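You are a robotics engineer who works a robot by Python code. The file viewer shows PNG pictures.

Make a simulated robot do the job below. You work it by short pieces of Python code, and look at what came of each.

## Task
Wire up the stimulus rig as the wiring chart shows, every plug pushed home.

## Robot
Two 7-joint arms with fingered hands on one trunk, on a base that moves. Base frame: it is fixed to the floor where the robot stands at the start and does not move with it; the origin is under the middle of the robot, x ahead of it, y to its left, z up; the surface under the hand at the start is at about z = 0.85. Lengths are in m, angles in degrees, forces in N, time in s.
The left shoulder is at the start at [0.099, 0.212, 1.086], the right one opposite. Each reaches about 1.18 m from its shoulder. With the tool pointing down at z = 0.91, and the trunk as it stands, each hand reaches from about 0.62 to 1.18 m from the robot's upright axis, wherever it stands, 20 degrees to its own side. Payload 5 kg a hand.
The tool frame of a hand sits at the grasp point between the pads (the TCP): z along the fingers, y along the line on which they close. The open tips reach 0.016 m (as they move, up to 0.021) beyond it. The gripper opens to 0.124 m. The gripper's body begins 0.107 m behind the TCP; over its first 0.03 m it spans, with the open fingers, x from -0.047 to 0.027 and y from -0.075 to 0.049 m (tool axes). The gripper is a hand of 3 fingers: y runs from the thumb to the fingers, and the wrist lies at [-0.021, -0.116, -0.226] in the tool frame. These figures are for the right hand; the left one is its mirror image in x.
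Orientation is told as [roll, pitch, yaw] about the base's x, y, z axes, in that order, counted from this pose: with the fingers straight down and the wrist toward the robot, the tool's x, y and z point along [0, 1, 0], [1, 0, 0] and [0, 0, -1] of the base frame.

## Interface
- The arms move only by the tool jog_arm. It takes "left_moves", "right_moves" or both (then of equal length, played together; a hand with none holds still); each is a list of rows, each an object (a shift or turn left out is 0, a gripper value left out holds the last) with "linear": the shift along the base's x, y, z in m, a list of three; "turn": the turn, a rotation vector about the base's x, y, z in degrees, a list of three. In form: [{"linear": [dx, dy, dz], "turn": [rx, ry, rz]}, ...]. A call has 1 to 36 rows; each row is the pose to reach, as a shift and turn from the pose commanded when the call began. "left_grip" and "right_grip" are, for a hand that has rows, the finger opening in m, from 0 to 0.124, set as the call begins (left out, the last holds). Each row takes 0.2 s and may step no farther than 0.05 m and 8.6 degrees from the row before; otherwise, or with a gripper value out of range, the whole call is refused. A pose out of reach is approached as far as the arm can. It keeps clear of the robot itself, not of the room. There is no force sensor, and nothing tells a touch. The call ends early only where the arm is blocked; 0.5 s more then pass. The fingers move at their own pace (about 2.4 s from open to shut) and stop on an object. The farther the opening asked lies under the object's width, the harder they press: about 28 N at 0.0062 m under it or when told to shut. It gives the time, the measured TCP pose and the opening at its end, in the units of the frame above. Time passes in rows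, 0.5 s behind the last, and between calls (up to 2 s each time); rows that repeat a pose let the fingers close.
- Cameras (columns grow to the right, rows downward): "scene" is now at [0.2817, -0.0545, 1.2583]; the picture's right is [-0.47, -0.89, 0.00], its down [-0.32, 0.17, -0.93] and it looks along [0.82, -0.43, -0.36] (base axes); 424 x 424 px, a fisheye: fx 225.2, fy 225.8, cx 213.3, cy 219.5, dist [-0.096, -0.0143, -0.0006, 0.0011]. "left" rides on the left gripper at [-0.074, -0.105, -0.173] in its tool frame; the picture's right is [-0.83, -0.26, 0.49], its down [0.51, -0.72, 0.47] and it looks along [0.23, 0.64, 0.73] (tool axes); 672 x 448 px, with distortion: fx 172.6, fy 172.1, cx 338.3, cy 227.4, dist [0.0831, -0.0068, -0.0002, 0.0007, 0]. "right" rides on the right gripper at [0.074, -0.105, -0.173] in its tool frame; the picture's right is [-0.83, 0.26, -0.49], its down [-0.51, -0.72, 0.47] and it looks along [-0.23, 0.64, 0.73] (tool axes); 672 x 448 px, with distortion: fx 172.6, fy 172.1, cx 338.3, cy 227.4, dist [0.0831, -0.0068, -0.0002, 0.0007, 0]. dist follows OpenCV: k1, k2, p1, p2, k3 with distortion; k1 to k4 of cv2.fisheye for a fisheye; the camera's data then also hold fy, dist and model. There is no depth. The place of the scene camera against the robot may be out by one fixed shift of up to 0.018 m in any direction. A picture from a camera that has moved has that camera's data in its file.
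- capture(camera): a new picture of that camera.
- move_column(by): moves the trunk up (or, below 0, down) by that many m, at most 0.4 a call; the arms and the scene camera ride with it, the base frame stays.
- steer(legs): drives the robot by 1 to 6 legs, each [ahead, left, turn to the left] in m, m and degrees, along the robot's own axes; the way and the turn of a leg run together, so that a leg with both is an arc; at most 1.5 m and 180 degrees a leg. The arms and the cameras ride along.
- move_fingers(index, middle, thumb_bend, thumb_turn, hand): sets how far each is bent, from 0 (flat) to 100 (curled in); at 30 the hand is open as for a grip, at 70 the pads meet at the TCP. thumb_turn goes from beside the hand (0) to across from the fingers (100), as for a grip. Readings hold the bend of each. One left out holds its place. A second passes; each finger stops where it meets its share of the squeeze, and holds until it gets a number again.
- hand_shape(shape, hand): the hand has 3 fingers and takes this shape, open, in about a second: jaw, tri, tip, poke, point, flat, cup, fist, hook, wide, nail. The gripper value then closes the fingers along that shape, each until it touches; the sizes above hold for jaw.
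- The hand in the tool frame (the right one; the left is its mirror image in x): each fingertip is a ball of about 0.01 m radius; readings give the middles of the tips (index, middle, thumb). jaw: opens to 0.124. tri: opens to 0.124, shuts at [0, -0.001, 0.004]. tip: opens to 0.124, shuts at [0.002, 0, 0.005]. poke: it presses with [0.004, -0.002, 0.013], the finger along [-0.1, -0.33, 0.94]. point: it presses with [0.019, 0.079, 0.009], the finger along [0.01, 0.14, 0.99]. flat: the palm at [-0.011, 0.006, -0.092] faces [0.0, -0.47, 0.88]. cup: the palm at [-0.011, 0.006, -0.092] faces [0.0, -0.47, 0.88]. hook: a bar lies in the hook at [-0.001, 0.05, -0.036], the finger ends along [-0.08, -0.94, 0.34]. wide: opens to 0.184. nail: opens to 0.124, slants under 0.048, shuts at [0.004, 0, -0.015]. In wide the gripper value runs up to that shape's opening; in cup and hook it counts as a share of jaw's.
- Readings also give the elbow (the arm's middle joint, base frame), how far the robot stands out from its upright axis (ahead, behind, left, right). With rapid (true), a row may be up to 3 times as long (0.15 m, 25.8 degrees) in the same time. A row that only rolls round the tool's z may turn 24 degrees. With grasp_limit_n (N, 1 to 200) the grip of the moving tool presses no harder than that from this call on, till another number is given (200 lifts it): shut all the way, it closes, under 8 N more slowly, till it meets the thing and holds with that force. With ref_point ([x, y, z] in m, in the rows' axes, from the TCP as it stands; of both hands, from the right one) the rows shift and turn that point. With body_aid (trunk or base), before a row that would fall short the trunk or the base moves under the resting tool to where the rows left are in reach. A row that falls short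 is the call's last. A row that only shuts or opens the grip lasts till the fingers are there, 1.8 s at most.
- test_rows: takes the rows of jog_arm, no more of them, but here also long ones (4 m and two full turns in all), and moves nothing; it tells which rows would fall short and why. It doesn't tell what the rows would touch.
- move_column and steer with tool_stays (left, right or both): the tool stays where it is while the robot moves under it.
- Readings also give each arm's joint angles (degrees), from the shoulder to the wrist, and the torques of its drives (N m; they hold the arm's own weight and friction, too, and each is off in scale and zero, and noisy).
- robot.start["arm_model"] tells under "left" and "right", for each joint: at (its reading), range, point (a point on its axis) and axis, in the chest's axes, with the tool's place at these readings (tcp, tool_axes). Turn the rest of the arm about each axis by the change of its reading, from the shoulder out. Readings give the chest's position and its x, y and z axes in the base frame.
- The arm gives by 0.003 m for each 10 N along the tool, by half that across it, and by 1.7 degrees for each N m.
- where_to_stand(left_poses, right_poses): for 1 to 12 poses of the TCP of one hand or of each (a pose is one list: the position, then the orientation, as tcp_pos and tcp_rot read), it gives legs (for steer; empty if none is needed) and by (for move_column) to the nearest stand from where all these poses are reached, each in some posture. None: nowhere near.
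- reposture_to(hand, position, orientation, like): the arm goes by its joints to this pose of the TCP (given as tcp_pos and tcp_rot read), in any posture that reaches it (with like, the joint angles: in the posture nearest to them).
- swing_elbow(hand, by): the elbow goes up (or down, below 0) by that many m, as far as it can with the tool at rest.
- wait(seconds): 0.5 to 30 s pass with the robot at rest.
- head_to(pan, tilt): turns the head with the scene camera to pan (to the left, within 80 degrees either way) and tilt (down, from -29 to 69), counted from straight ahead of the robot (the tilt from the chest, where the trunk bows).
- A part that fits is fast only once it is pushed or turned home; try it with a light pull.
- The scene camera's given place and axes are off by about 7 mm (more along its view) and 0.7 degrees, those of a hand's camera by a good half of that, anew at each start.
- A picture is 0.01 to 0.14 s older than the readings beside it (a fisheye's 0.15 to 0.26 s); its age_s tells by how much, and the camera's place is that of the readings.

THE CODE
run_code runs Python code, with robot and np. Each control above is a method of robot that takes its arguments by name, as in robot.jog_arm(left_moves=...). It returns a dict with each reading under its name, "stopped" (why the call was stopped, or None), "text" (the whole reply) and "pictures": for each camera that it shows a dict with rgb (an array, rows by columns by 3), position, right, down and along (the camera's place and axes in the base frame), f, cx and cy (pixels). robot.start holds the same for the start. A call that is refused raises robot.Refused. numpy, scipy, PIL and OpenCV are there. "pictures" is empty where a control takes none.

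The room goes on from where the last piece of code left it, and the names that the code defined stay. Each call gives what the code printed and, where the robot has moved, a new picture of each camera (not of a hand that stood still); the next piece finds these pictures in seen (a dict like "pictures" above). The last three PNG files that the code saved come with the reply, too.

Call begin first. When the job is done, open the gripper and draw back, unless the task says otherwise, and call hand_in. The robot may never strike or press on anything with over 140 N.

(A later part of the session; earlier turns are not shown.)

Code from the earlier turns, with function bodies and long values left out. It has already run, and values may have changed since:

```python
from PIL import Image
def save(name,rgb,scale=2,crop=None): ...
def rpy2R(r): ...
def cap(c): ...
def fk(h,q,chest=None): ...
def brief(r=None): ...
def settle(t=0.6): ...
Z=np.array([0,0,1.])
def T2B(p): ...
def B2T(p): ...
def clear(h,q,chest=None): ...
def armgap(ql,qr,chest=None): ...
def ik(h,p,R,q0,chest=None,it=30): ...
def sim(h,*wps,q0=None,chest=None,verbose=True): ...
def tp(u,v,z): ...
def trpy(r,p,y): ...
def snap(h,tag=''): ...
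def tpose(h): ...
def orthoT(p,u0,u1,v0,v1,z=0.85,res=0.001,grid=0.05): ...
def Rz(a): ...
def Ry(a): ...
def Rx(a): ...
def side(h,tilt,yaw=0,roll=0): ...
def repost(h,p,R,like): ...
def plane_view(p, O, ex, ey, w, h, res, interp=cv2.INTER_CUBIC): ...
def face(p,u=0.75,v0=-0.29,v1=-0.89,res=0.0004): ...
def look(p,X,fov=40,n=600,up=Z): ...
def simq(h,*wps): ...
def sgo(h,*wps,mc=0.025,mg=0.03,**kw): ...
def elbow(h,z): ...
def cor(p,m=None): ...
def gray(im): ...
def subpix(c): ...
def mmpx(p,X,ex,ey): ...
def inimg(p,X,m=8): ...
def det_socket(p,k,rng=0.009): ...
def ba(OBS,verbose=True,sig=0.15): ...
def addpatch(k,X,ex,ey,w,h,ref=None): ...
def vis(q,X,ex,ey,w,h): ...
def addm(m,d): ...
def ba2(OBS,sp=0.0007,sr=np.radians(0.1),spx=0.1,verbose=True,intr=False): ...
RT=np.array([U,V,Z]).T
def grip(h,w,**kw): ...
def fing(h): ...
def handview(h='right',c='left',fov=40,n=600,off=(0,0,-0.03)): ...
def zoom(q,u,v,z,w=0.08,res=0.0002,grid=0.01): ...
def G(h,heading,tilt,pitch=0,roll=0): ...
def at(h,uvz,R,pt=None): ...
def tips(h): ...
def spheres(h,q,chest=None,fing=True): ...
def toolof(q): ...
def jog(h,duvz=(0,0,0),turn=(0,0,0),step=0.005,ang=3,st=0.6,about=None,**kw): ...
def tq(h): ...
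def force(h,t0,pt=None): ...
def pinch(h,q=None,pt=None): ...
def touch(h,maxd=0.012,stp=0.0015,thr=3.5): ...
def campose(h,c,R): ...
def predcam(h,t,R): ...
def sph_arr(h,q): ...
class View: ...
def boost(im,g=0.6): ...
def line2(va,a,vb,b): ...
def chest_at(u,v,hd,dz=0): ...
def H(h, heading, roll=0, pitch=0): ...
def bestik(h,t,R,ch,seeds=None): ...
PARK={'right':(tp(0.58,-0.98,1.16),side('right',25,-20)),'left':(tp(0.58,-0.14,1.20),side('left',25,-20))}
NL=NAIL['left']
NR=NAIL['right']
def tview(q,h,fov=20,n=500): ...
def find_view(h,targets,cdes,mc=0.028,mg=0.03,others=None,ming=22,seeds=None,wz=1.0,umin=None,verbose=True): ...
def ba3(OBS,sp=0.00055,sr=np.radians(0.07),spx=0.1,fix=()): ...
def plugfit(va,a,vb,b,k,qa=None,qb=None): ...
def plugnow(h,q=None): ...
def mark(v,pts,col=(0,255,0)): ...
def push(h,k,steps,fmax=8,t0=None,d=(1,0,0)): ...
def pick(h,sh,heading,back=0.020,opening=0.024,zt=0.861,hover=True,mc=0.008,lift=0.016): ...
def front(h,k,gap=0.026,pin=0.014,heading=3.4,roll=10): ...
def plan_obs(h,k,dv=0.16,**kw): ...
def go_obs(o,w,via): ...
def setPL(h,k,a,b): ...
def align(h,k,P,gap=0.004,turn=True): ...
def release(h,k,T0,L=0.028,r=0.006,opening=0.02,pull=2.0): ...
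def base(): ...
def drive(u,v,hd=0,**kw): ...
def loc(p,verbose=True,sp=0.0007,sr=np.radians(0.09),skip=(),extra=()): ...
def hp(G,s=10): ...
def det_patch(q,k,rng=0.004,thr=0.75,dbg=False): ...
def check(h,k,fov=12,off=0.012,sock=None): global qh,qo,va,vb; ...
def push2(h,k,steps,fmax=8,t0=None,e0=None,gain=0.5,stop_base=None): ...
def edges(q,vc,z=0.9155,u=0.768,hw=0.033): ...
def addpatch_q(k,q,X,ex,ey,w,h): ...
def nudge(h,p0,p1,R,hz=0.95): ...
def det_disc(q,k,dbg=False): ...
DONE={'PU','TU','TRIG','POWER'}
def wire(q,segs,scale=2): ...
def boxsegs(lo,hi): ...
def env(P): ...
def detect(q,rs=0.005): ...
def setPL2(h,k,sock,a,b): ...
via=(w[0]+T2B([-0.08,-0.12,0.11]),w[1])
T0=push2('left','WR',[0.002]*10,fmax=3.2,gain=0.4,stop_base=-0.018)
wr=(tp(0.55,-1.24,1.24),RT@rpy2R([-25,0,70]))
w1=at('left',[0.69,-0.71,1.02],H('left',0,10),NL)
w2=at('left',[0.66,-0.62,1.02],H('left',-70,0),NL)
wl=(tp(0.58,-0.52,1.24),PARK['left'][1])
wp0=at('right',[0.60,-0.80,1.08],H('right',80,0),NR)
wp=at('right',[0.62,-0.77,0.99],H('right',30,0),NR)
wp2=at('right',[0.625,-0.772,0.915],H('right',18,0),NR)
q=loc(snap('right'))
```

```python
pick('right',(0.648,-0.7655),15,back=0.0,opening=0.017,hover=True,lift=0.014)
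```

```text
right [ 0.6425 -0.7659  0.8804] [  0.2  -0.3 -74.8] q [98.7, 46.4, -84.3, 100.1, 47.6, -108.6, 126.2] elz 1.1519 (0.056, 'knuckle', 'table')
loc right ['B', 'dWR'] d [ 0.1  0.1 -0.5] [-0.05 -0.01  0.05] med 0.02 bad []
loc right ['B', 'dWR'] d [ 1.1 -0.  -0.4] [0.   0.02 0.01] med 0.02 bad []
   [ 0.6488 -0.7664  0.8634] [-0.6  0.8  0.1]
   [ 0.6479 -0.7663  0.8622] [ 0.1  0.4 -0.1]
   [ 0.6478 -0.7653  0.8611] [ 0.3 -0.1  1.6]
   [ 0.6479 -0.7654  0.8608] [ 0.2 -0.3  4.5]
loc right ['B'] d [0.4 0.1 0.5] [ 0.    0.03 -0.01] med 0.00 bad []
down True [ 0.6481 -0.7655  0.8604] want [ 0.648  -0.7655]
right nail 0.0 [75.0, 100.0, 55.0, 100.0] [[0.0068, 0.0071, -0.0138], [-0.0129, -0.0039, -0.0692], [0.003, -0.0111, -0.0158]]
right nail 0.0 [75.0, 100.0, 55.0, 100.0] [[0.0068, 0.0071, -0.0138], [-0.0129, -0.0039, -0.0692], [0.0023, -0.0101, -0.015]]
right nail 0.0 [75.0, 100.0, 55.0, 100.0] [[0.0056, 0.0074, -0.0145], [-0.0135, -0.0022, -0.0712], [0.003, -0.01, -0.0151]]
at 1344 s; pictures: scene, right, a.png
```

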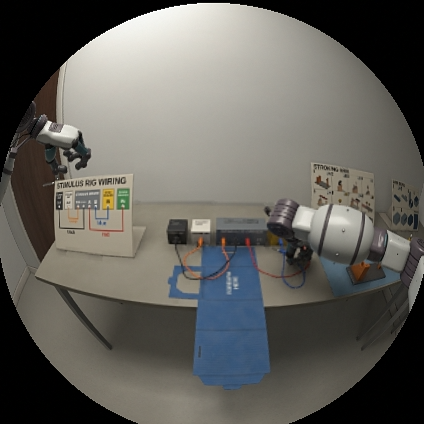

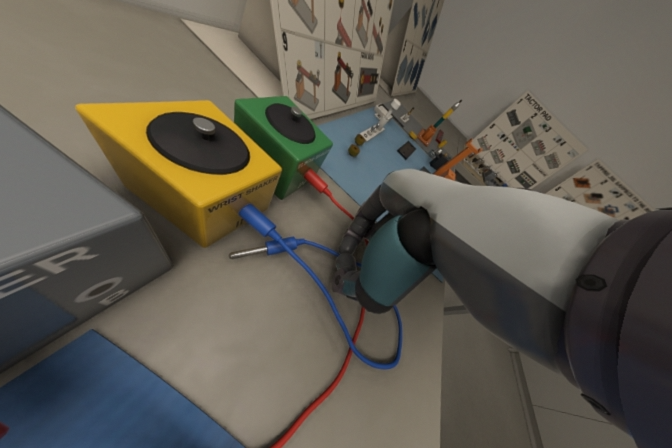

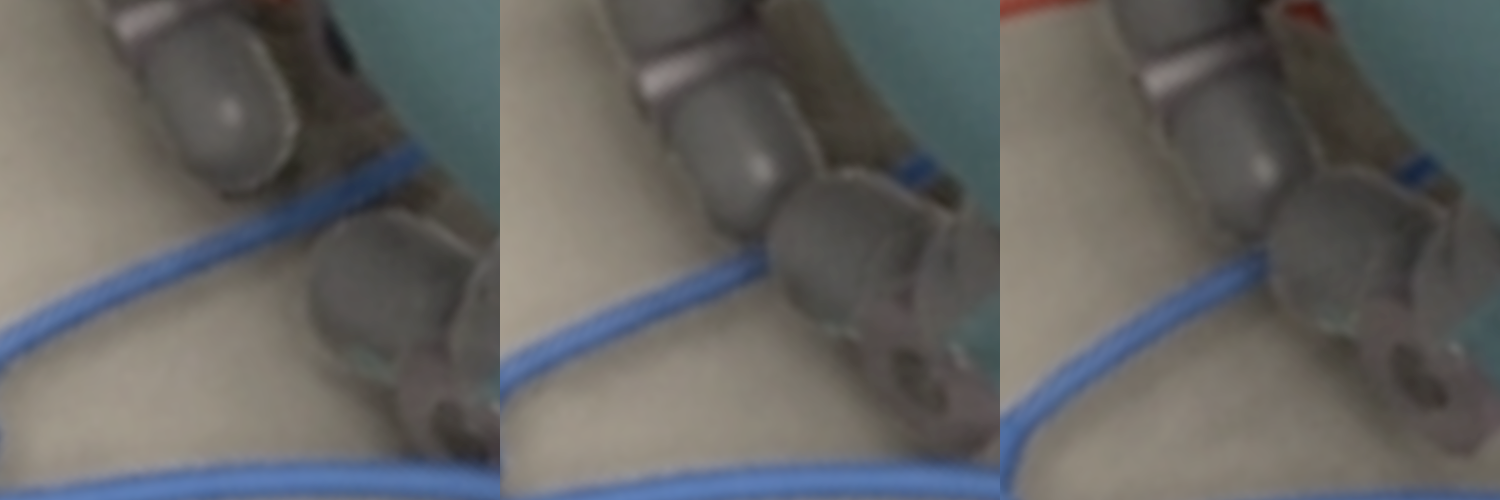

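```python
jog('right',(-0.03,-0.014,0.0),step=0.003); jog('right',(-0.028,-0.006,0.0),step=0.003)
q=loc(snap('right')); Image.fromarray(boost(zoom(q,0.65,-0.76,0.857,w=0.16,res=0.0002),0.8)).save('a.png'); print(pinch('right',q))
```

```text
loc: none
[ 0.5903 -0.7852  0.8726]
at 1350 s; pictures: scene, right, a.png
```

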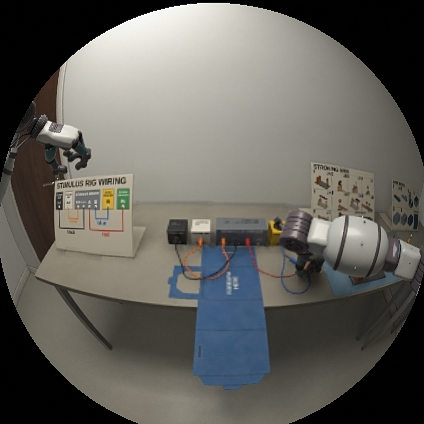

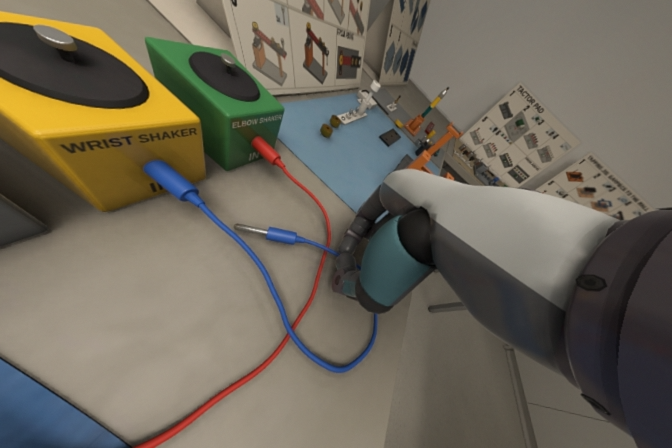

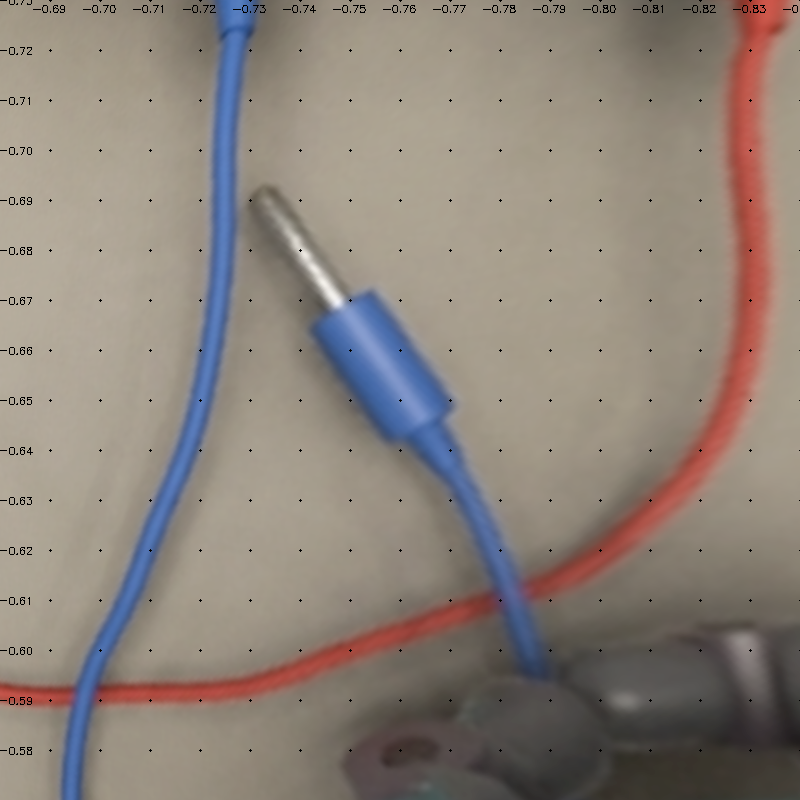

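```python
jog('right',(-0.009,-0.008,-0.004),step=0.003)
grip('right',0.025,grasp_limit_n=5); fing('right')
jog('right',(0,0,0.035),step=0.006); jog('right',(0.03,0.015,0),step=0.008,turn=(0,0,15))
q=loc(snap('right')); Image.fromarray(boost(zoom(q,0.65,-0.76,0.857,w=0.16,res=0.0002),0.8)).save('a.png'); print(pinch('right',q))
```

```text
right nail 0.0247 [72.0, 93.0, 50.0, 100.0] [[0.0049, 0.0235, -0.015], [-0.0128, -0.0036, -0.0568], [0.0027, -0.0225, -0.0163]]
loc right ['B'] d [-0.4  0.  -0.5] [ 0.   -0.04 -0.  ] med 0.00 bad []
[ 0.6107 -0.7775  0.9027]
at 1358 s; pictures: scene, right, a.png
```

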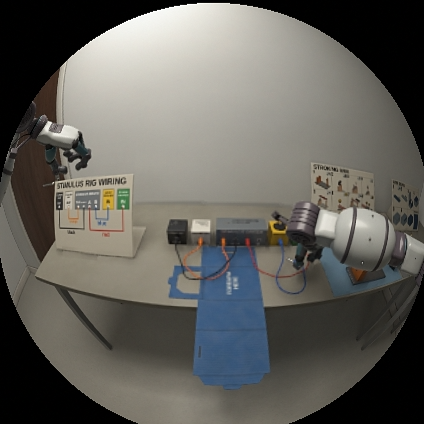

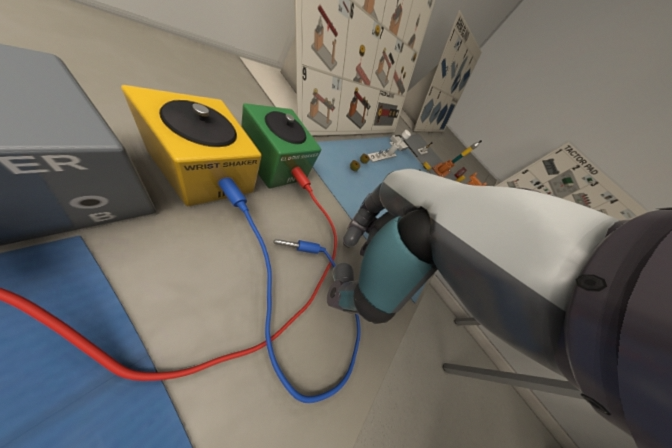

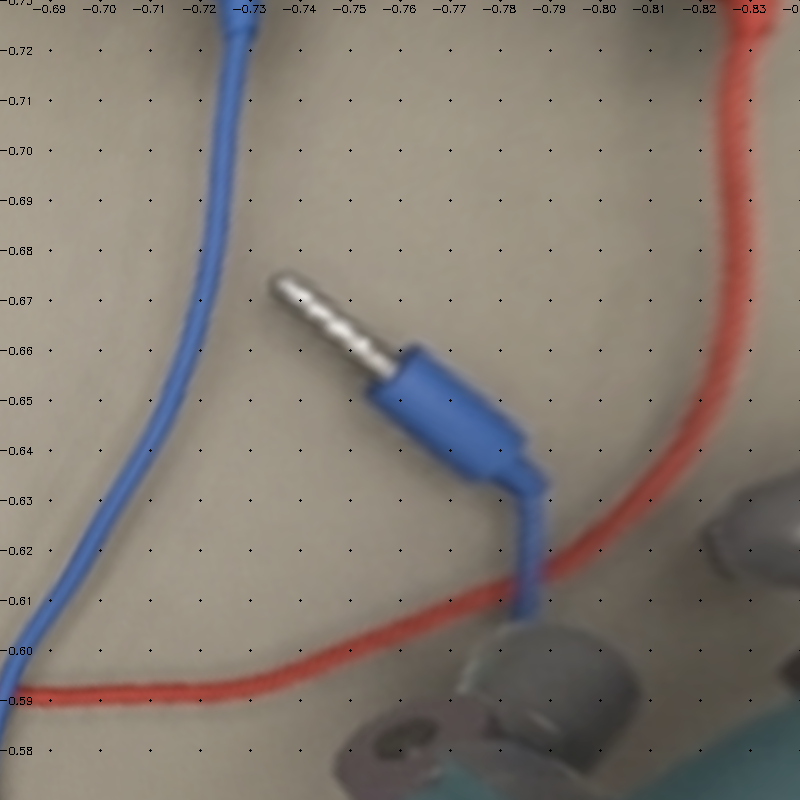

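```python
pick('right',(0.6562,-0.7592),48,back=0.0195,opening=0.025,hover=True)
```

```text
right [ 0.6408 -0.7775  0.8793] [  0.   -0.1 -41.9] q [100.7, 55.6, -88.3, 108.5, 41.4, -88.2, 100.2] elz 1.1727 (0.054, 'knuckle', 'boxes')
loc right ['B', 'ventR2'] d [ 0.8  0.9 -0.7] [ 0.09  0.03 -0.16] med 0.08 bad []
loc right ['B'] d [-0.5  0.3 -0.3] [-0.01 -0.03 -0.02] med 0.01 bad []
   [ 0.6434 -0.7729  0.8659] [-0.7 -0.   0.9]
   [ 0.6432 -0.7721  0.8634] [-0.6  0.7  0.8]
   [ 0.6443 -0.7718  0.8616] [-0.7 -0.3  0.2]
   [ 0.642  -0.7734  0.8605] [0.5 0.1 2.9]
   [ 0.6422 -0.7735  0.8601] [ 0.4 -0.9  5.1]
loc right ['B'] d [-0.4 -0.2 -0.4] [ 0.01 -0.03 -0.  ] med 0.00 bad []
down True [ 0.6431 -0.7736  0.8602] want [ 0.6432 -0.7737]
right nail 0.0091 [74.0, 99.0, 50.0, 100.0] [[0.006, 0.0133, -0.0147], [-0.013, -0.0035, -0.0697], [0.0025, -0.0171, -0.0164]]
right nail 0.0087 [74.0, 100.0, 50.0, 100.0] [[0.0068, 0.0128, -0.0139], [-0.013, -0.0035, -0.0697], [0.0025, -0.0171, -0.0164]]
right nail 0.0076 [74.0, 100.0, 50.0, 100.0] [[0.0063, 0.0116, -0.0156], [-0.0128, -0.0028, -0.0708], [0.0021, -0.0158, -0.0171]]
at 1374 s; pictures: scene, right, a.png
```

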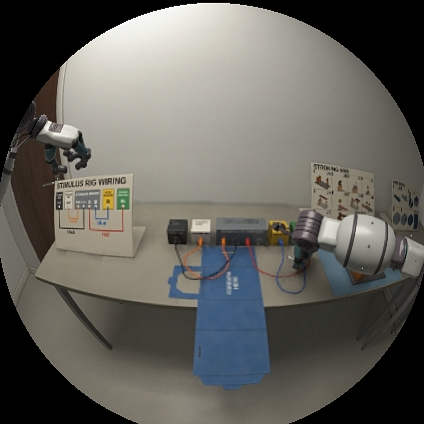

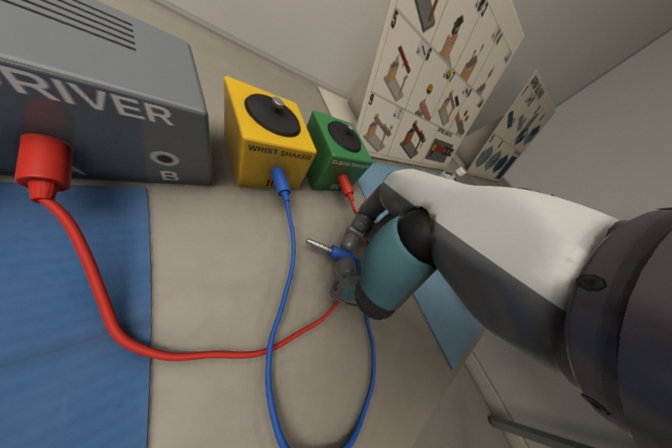

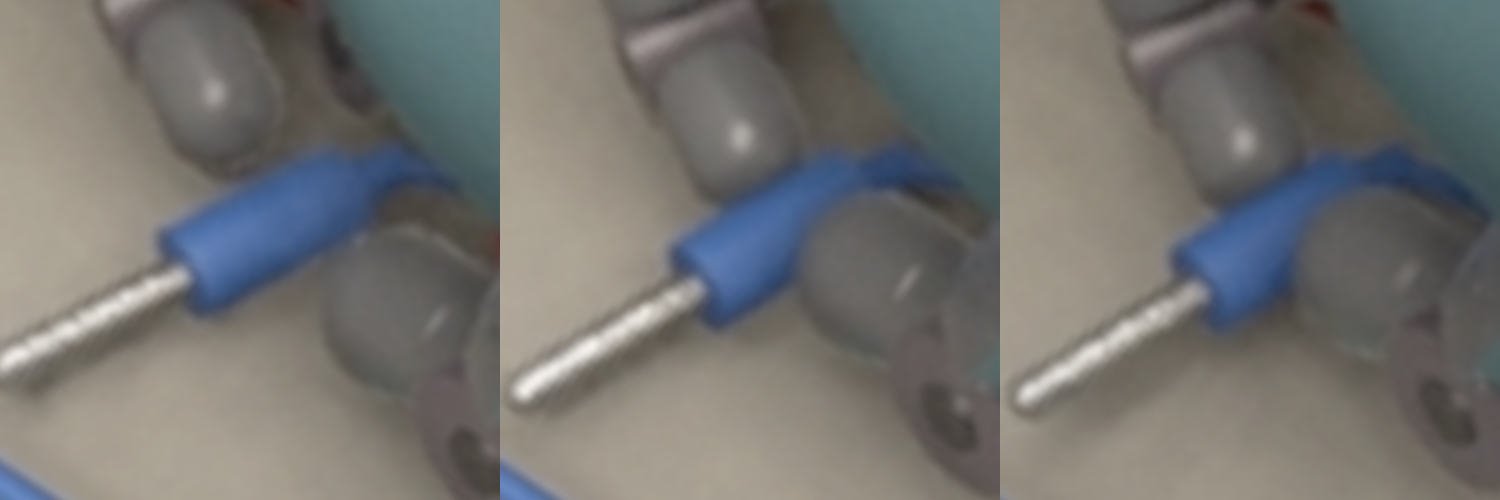

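```python
PL={'tip':np.array([0.054,-0.004,-0.010]),'base':np.array([0.024,-0.002,-0.010])}
w1=at('right',[0.645,-0.765,0.96],H('right',45,5),NR)
w2=at('right',[0.665,-0.68,1.02],H('right',20,12),NR)
w3=at('right',[0.665,-0.63,0.98],H('right',0,18),NR)
wf=front('right','B',0.022,heading=4,roll=20); wf0=(wf[0]+Z*0.025,wf[1])
sim('right',w1,w2,w3,wf0,wf)
sgo('right',w1,w2,mc=0.01,lin=0.01,ang=3); elbow('right',1.27); sgo('right',w3,wf0,lin=0.01,ang=3); settle(0.6); fing('right')
q=loc(snap('right')); Image.fromarray(orthoT(q,0.5,0.8,-0.85,-0.5,0.87,0.0005)).save('b.png')
save('a.png',cap('scene')['rgb'],4,crop=(160,190,360,320))
```

```text
sim err 0.0000 clear (0.056, 'knuckle', 'boxes') gap (0.273, 'upper', 'upper') q [105.  55. -84. 108.  51. -94.  98.] elbow [ 0.09 -1.08  1.19]
 sim err 0.0000 clear (0.09, 'knuckle', 'boxes') gap (0.273, 'upper', 'upper') q [ 108.   42.  -78.   98.   63. -111.  122.] elbow [ 0.18 -1.02  1.2 ]
 sim err 0.0000 clear (0.09, 'knuckle', 'boxes') gap (0.273, 'upper', 'upper') q [ 103.   36.  -75.   93.   68. -113.  143.] elbow [ 0.21 -0.98  1.16]
 sim err 0.0000 clear (0.055, 'knuckle', 'table') gap (0.273, 'upper', 'upper') q [  98.   36.  -76.   90.   66. -107.  145.] elbow [ 0.2  -0.98  1.13]
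 sim err 0.0000 clear (0.03, 'knuckle', 'table') gap (0.273, 'upper', 'upper') q [  97.   36.  -76.   89.   65. -105.  145.] elbow [ 0.19 -0.98  1.12]
  resid right [ 0.0003  0.0003 -0.0022] [ 0.1967  0.0359 -0.1   ]
right [ 0.6599 -0.6787  1.007 ] [ -0.   11.8 -69.9] q [111.8, 42.4, -84.4, 97.9, 66.3, -107.7, 122.9] elz 1.2316 (0.125, 'knuckle', 'boxes')
right [ 0.6731 -0.6324  0.8948] [  0.3  20.3 -93.8] q [106.6, 37.2, -89.0, 89.4, 73.5, -99.4, 147.7] elz 1.1872 (0.053, 'knuckle', 'table')
right nail 0.0072 [74.0, 100.0, 50.0, 100.0] [[0.0062, 0.012, -0.0142], [-0.0128, -0.0028, -0.0708], [0.0034, -0.0149, -0.0173]]
loc right ['ventR2', 'dWR'] d [ 1.5  0.7 -0.4] [-0.04  0.06  0.05] med 0.05 bad []
at 1385 s; pictures: scene, right, b.png, a.png
```

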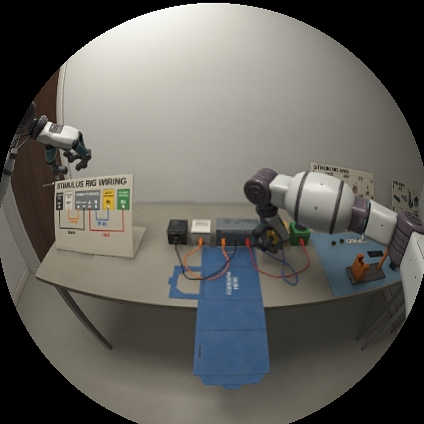

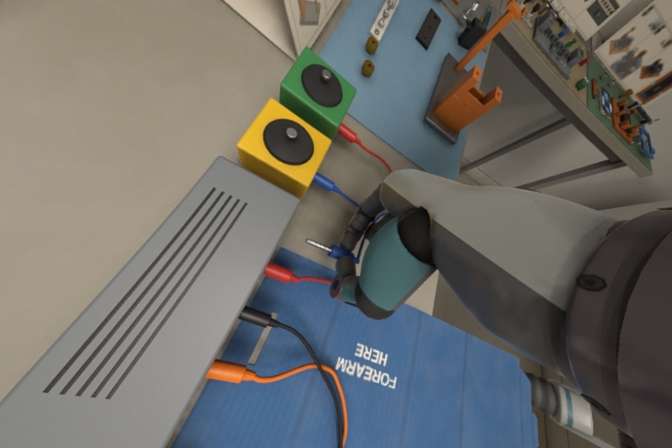

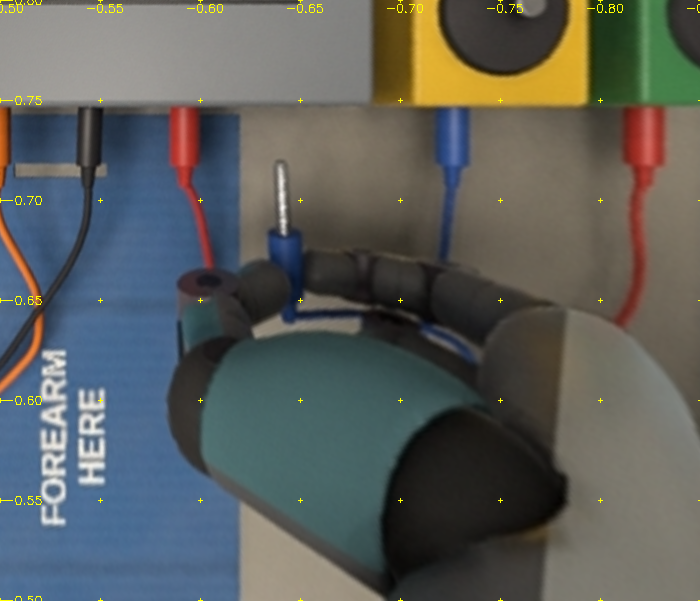

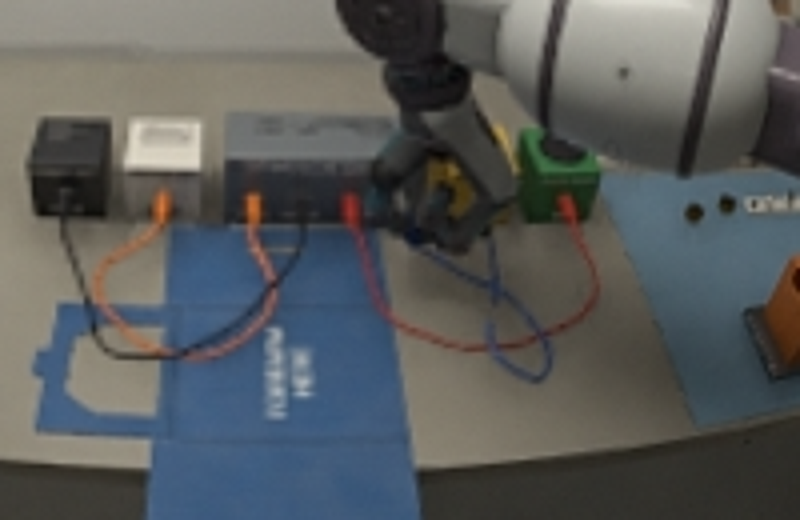

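```python
elbow('right',1.24)
wf=front('right','B',0.022,heading=3,roll=20); sgo('right',wf,mc=0.02,lin=0.006); fing('right')
w,via=plan_obs('right','B',seeds=([100,35,-82,87,72,-30,-67],[95,27,-75,79,68,-19,-66]),mg=0.045,mc=0.03)
via=(w[0]+T2B([-0.07,0.10,0.09]),w[1]); print(B2T(via[0]))
sim('left',via); qv,_=ik('left',*via,w[2]); print(qv.round(),fk('left',qv)[2][3],clear('left',qv)); sim('left',w[:2],q0=qv)
sgo('left',via,lin=0.025); elbow('left',fk('left',qv)[2][3][2]); sim('left',w[:2])
sgo('left',w[:2],mc=0.025,mg=0.028,lin=0.012); settle(0.5)
check('right','B',fov=16,off=0.028)
```

```text
right [ 0.6723 -0.6331  0.8715] [ -0.2  20.3 -93.5] q [112.9, 36.5, -100.7, 88.9, 78.9, -91.7, 148.8] elz 1.2202 (0.032, 'knuckle', 'table')
right nail 0.0072 [74.0, 100.0, 50.0, 100.0] [[0.0062, 0.012, -0.0142], [-0.0128, -0.0028, -0.0708], [0.0034, -0.0149, -0.0173]]
view cam [ 0.682 -0.409  0.955] cost 0.0034 clear 0.030 gap 0.045 q [ 93.  26. -76.  79.  36. -20. -37.] elz 1.08 uv [[367.0, 91.0], [370.0, 22.0]] tcp [ 0.87  -0.503  0.956] [ 65.  -4. -88.]
[ 0.8002 -0.4026  1.0461]
 sim err 0.0000 clear (0.122, 'knuckle', 'boxes') gap (0.1, 'palm', 'fore') q [ 78.  34. -48.  98.  49. -38. -60.] elbow [ 0.28 -0.06  1.02]
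[ 97.  42. -76.  98.  43. -25. -36.] [ 0.3052 -0.0115  1.1367] (0.121, 'knuckle', 'boxes')
 sim err 0.0000 clear (0.03, 'knuckle', 'boxes') gap (0.054, 'palm', 'cam') q [ 93.  26. -76.  79.  36. -20. -37.] elbow [ 0.34 -0.13  1.08]
  resid left [ 0.002   0.0013 -0.0002] [ 0.0479 -0.0675 -0.1766]
left [ 0.7985 -0.4042  1.0463] [ 64.8  -3.8 -87.4] q [78.1, 33.7, -47.7, 98.2, 48.8, -38.3, -59.9] elz 1.0129 (0.121, 'knuckle', 'boxes')
 sim err 0.0000 clear (0.03, 'knuckle', 'boxes') gap (0.053, 'palm', 'cam') q [ 93.  26. -76.  79.  36. -20. -36.] elbow [ 0.34 -0.13  1.08]
  resid left [-0.0003 -0.0015 -0.0013] [-0.1506 -0.0424 -0.0767]
left [ 0.8703 -0.501   0.9574] [ 64.8  -3.6 -87.5] q [93.1, 26.1, -76.3, 79.5, 36.5, -20.1, -36.7] elz 1.0857 (0.03, 'knuckle', 'boxes')
loc right ['ventR2', 'dWR'] d [ 0.8  0.2 -0.8] [0.03 0.03 0.01] med 0.04 bad []
loc: none
own cam: tip [-23.2   0.6   1.3] base [-53.3   0.5   0.7] | reading: tip [-21.4   0.6   0.3]
at 1400 s; pictures: scene, right, left, a.png
```

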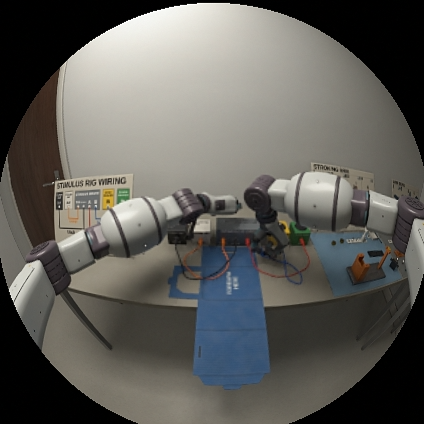

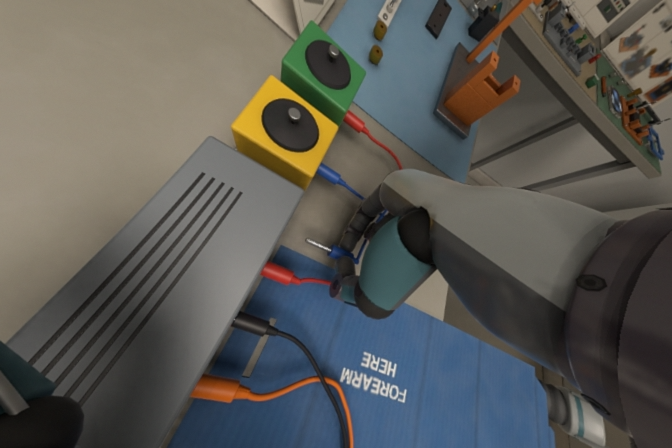

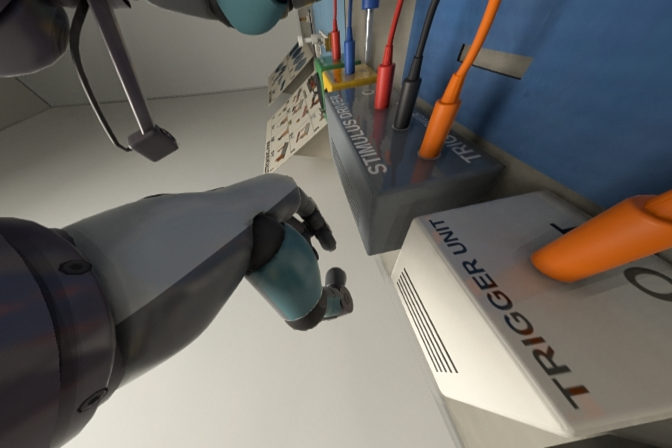

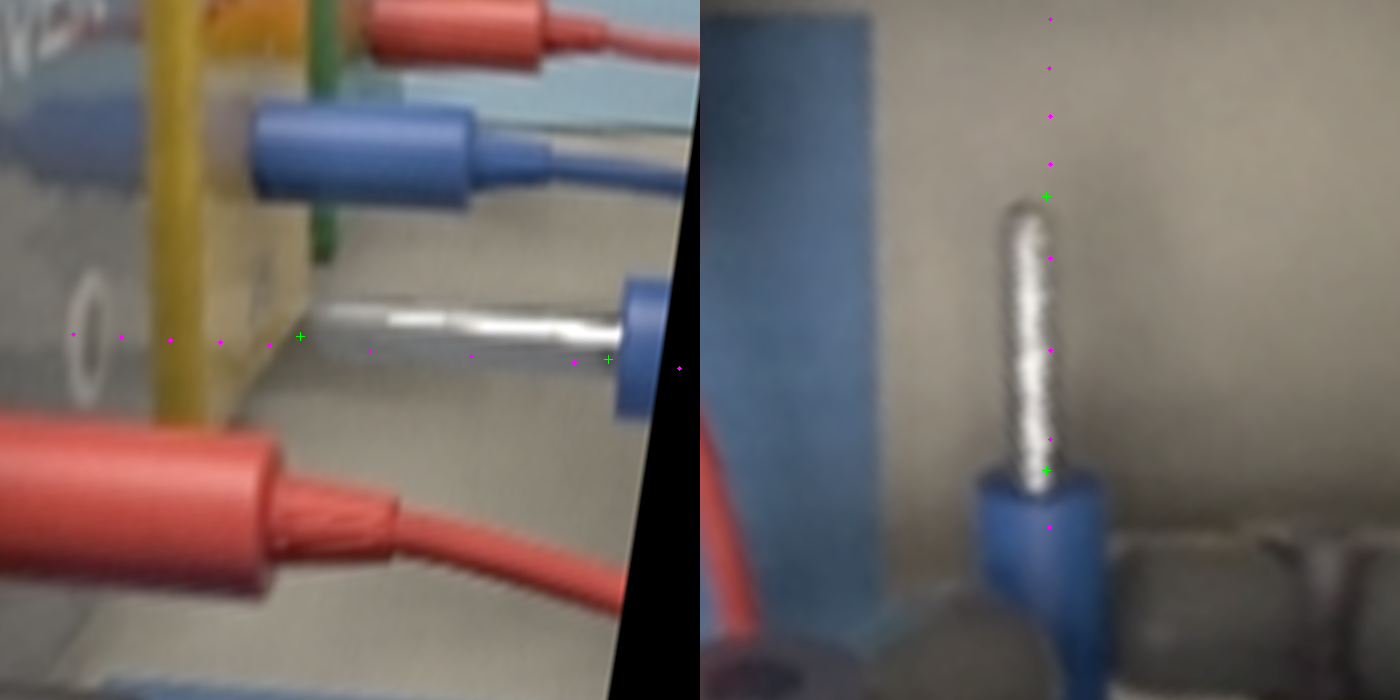

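```python
P=setPL2('right','B',(88,339),[(310,326),(622,347)],[(1027,199),(1041,478)])
align('right','B',P,gap=0.004); fing('right')
check('right','B',fov=12,off=0.012)
```

```text
loc left ['man'] d [-0.2  1.   0.7] [-0.08 -0.02 -0.  ] med 0.02 bad []
  rel socket mm [-23.2   3.2   3.6] [array([0., 0.]), array([0., 0.])]
  rel socket mm [-53.3   1.6   2.7] [array([-0.1, -0.4]), array([-0.2, -0. ])]
len 30.2 heading 3.0 pitch 1.7
{'tip': array([ 0.0539, -0.0072, -0.0113]), 'base': array([ 0.0239, -0.0037, -0.0116])}
right nail 0.0065 [74.0, 100.0, 50.0, 100.0] [[0.0062, 0.012, -0.0142], [-0.0128, -0.0028, -0.0708], [0.0032, -0.0158, -0.0167]]
loc right ['ventR2', 'dWR'] d [ 1.1 -0.3 -0.2] [-0.    0.04  0.05] med 0.03 bad []
loc: none
own cam: tip [-3.9 -0.  -0.4] base [-34.1  -0.5  -0.5] | reading: tip [-2.4 -0.2 -0.5]
at 1403 s; pictures: scene, right, a.png
```

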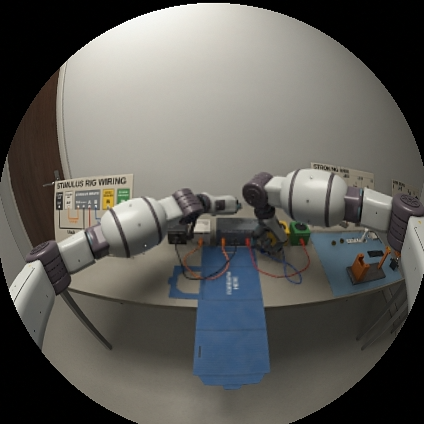

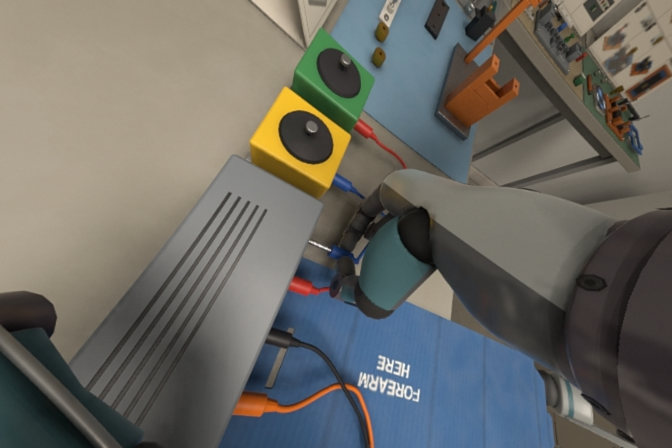

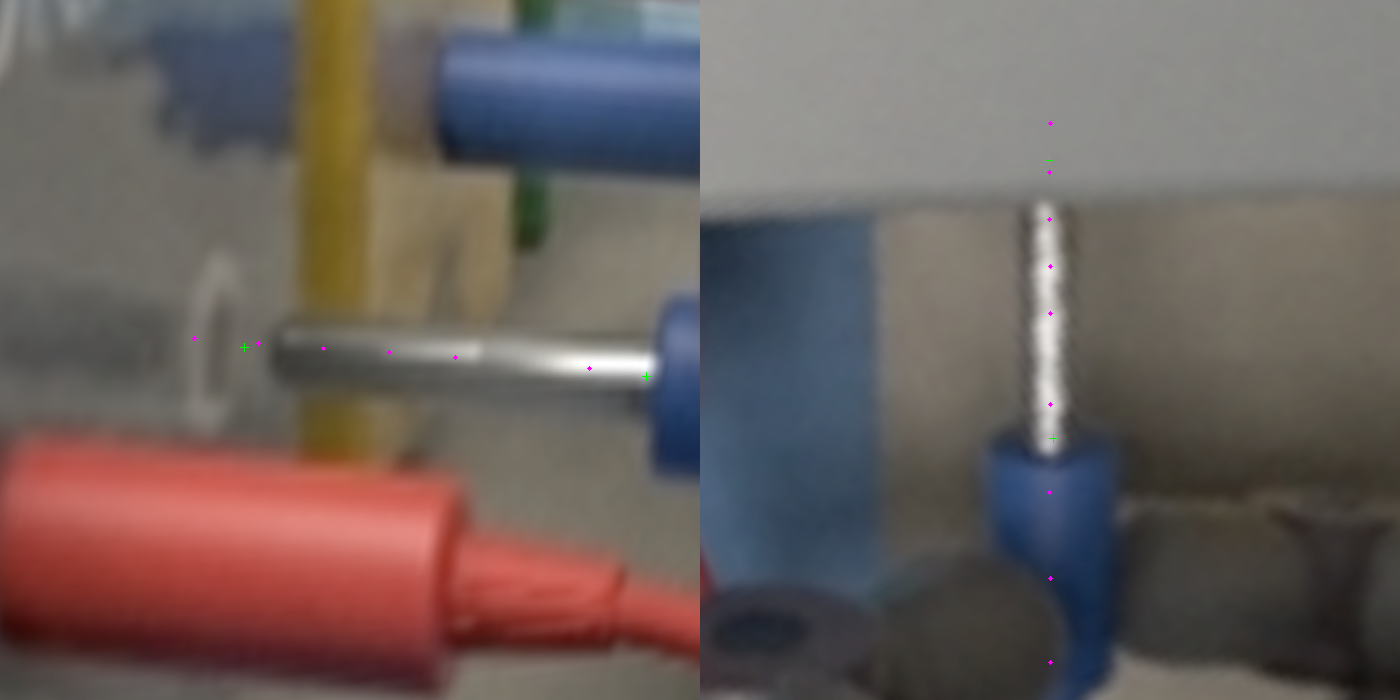

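```python
T0=push2('right','B',[0.002]*10,fmax=3.2,gain=0.35,stop_base=-0.018); fing('right')
check('right','B',fov=14,off=0.016)
```

```text
tip [-2.  -0.1 -0.5] base [-32.1  -0.5  -0.5] 2 F [0.1 0.1 0.1] w 0.0065
  tip [ 0.   0.  -0.6] base [-30.2  -0.4  -0.6] 2 F [-0.2  0.5 -0.2] w 0.0065
  tip [ 1.6 -0.   0.5] base [-28.6  -0.5   0.4] 2 F [-0.2  0.2 -0.1] w 0.0065
  tip [ 4.   0.1 -1. ] base [-26.1  -0.4  -1. ] 2 F [-0.1  0.2  0.7] w 0.0065
  tip [5.9 0.3 0.3] base [-24.3  -0.1   0.3] 2 F [ 0.2  0.2 -0. ] w 0.0068
  tip [8.6 1.2 0. ] base [-21.6   0.8  -0. ] 2 F [-0.1  0.4 -0.4] w 0.0068
  tip [ 9.4  1.2 -0. ] base [-20.8   0.7  -0. ] 2 F [-0.4  0.2 -0.5] w 0.0068
  tip [11.1  0.3 -0.1] base [-19.   -0.1  -0.2] 2 F [-2.1  0.2  0. ] w 0.0068
  tip [12.7  0.3  0.2] base [-17.5  -0.1   0.1] 2 F [-4.5 -0.3 -0.7] w 0.0068
right nail 0.0068 [74.0, 100.0, 50.0, 100.0] [[0.0062, 0.012, -0.0142], [-0.0128, -0.0028, -0.0708], [0.0029, -0.0153, -0.018]]
loc right ['ventR2', 'dWR'] d [ 0.5 -0.3 -0.5] [-0.01  0.04  0.08] med 0.05 bad []
loc: none
own cam: tip [12.7  0.3  0.2] base [-17.5  -0.1   0.1] | reading: tip [13.3  0.6 -0. ]
at 1413 s; pictures: scene, right, a.png
```

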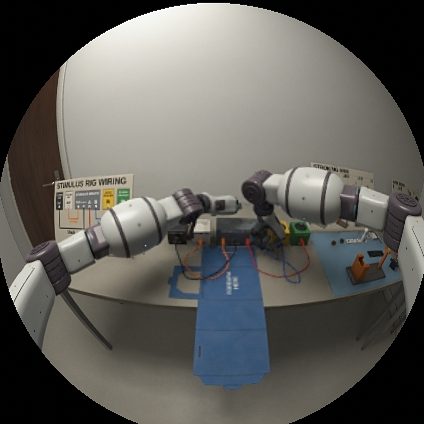

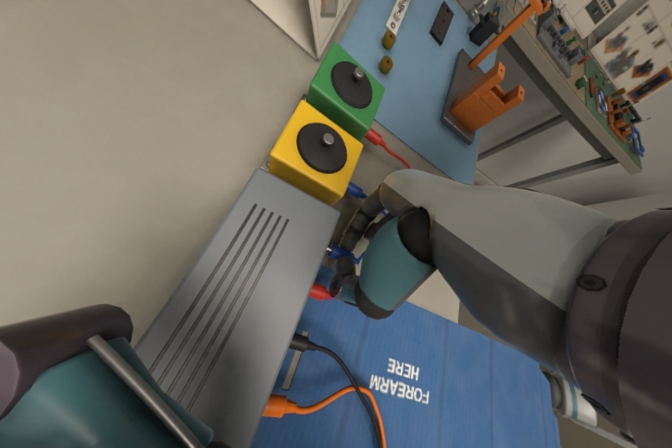

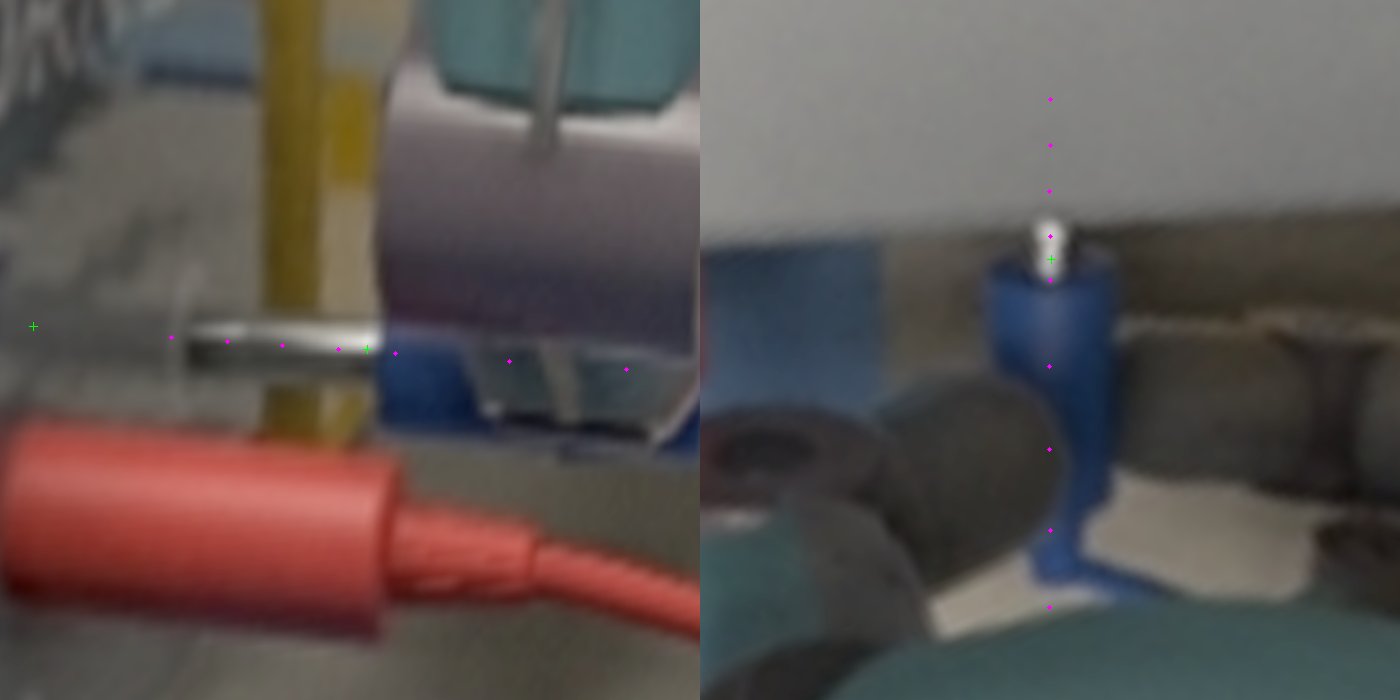

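```python
grip('right',0,grasp_limit_n=19); fing('right'); print(force('right',T0).round(1))
push2('right','B',[0.002]*7,fmax=13.5,t0=T0,gain=0.2,stop_base=-0.006); fing('right')
push2('right','B',[0.0015]*11,fmax=15.5,t0=T0,gain=0.2,stop_base=0.0035); fing('right')
check('right','B',fov=14,off=0.016)
```

```text
right nail 0.0062 [74.0, 100.0, 50.0, 100.0] [[0.0048, 0.0114, -0.0135], [-0.0128, -0.0028, -0.0708], [0.0029, -0.0153, -0.018]]
[-3.   0.2 -0.8]
  tip [14.6  0.2  0.3] base [-15.5  -0.2   0.3] 2 F [-2.2 -0.  -0.2] w 0.0062
  tip [17.6  0.3  0.8] base [-12.6  -0.1   0.7] 2 F [-3.5  0.7 -0.2] w 0.0062
  tip [18.8  0.4  1. ] base [-11.4   0.    0.9] 2 F [-5.   0.4  0.6] w 0.0061
  tip [20.   0.6  0.4] base [-10.1   0.2   0.3] 2 F [-7.5 -0.2 -0.7] w 0.0061
  tip [21.   0.5  0.4] base [-9.1  0.1  0.3] 2 F [-9.  -0.5  0.1] w 0.0058
  tip [22.4  0.6  0.6] base [-7.8  0.3  0.5] 2 F [-11.6  -0.2   1.1] w 0.0058
  tip [25.3  0.3  0.7] base [-4.8 -0.1  0.5] 2 F [-10.1   0.9   0.7] w 0.0059
right nail 0.0059 [74.0, 100.0, 50.0, 100.0] [[0.0048, 0.0114, -0.0135], [-0.0128, -0.0028, -0.0708], [0.0013, -0.015, -0.017]]
  tip [26.3  0.8  1.1] base [-3.9  0.4  0.9] 2 F [-9.4  0.3  1.1] w 0.0058
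  tip [28.   0.4  0.8] base [-2.2 -0.   0.7] 2 F [-9.8  0.9  0.6] w 0.0059
  tip [29.9  0.8  0.8] base [-0.3  0.3  0.6] 2 F [-10.1   0.3   2.4] w 0.0058
  tip [32.1  0.3  0.8] base [ 2.  -0.1  0.6] 2 F [-8.5  1.   0.2] w 0.0058
  tip [32.9  0.3  0.8] base [ 2.8 -0.2  0.7] 2 F [-10.1   2.    1.2] w 0.0058
  tip [33.4  0.4  0.8] base [3.3 0.  0.6] 2 F [-13.5   0.6   1.7] w 0.0058
  tip [34.5  0.3  1.1] base [ 4.3 -0.1  0.9] 2 F [-14.8   1.3   2.6] w 0.006
right nail 0.006 [74.0, 100.0, 50.0, 100.0] [[0.0048, 0.0114, -0.0135], [-0.0128, -0.0028, -0.0708], [0.0029, -0.0142, -0.0164]]
loc right ['ventR2', 'dWR'] d [ 0.3  0.6 -1.4] [-0.04  0.06  0.13] med 0.10 bad []
loc left ['stim'] d [-0.4 -0.3 -0. ] [ 0.01 -0.01 -0.01] med 0.01 bad []
own cam: tip [34.5  0.3  1. ] base [ 4.3 -0.1  0.8] | reading: tip [35.  -0.3  0.3]
at 1430 s; pictures: scene, right, a.png
```

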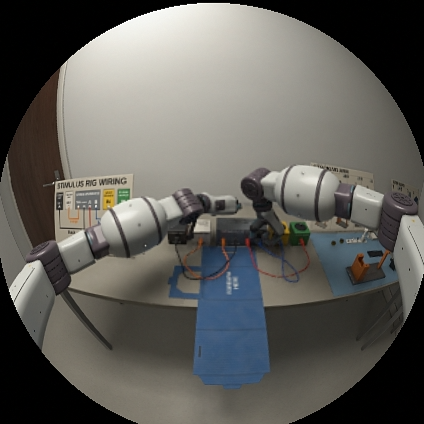

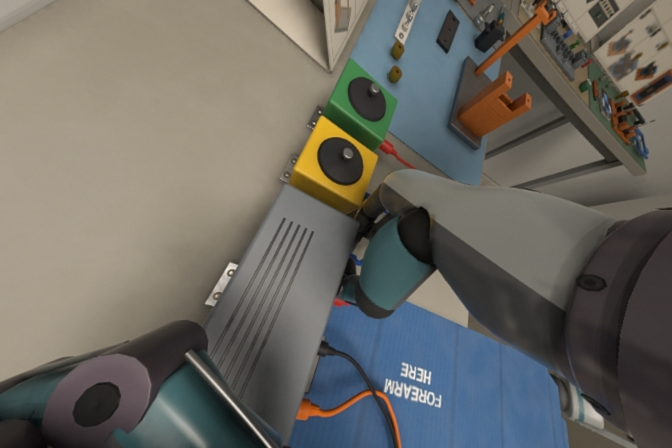

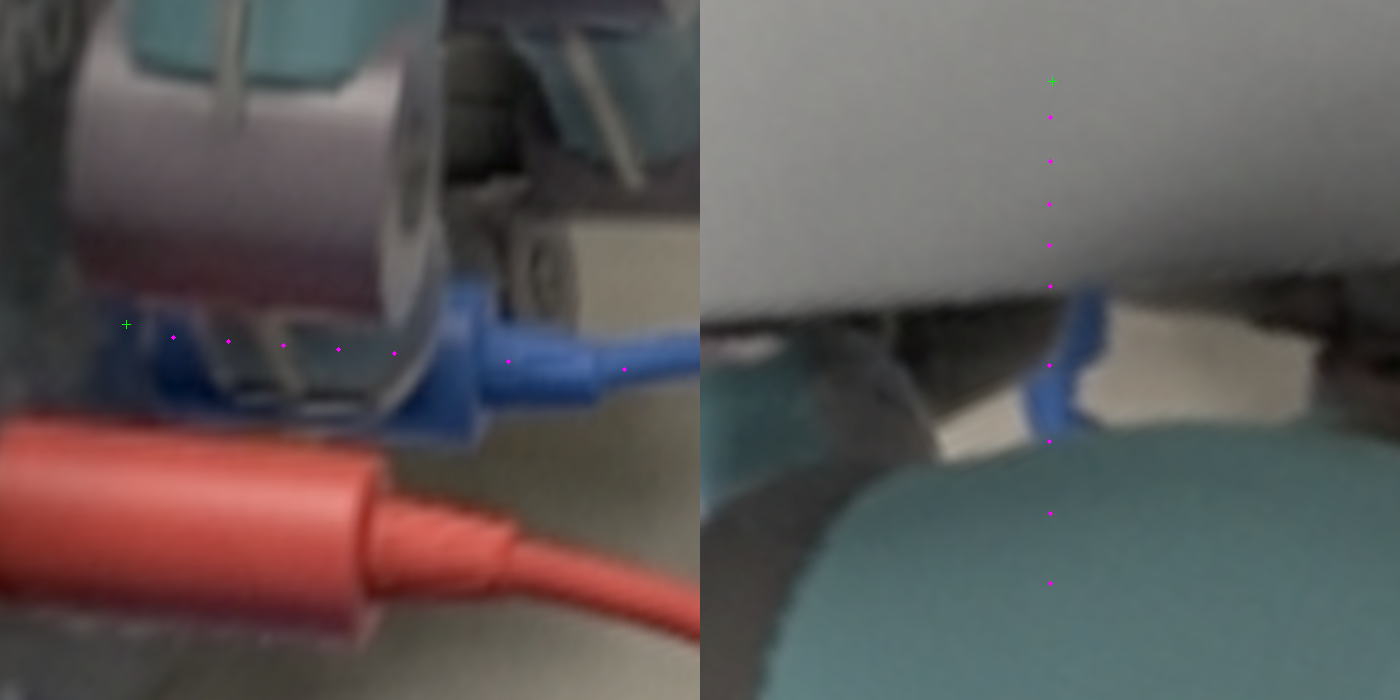

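```python
release('right','B',T0,L=0.028,r=0.007,opening=0.022)
DONE.add('B')
```

```text
[ 4.7 -0.8  0.1] [-12.6   1.7   2. ]
[ 4.3 -0.6  0.1] [-8.3  0.9  2.3]
[ 4.3 -0.7  1. ] [-4.2  0.6  1.8]
[ 4.1 -0.6  1.3] [-0.7  0.6  1.5]
[3.7 0.2 0.7] [3.7 0.9 2. ]
right nail 0.0237 [72.0, 93.0, 50.0, 100.0] [[0.0051, 0.0213, -0.0138], [-0.0131, -0.0031, -0.0566], [0.0034, -0.0222, -0.016]]
loc left ['stim'] d [-0.2 -0.9 -0.3] [ 0.03 -0.   -0.01] med 0.01 bad []
at 1440 s; pictures: scene, right, a.png
```

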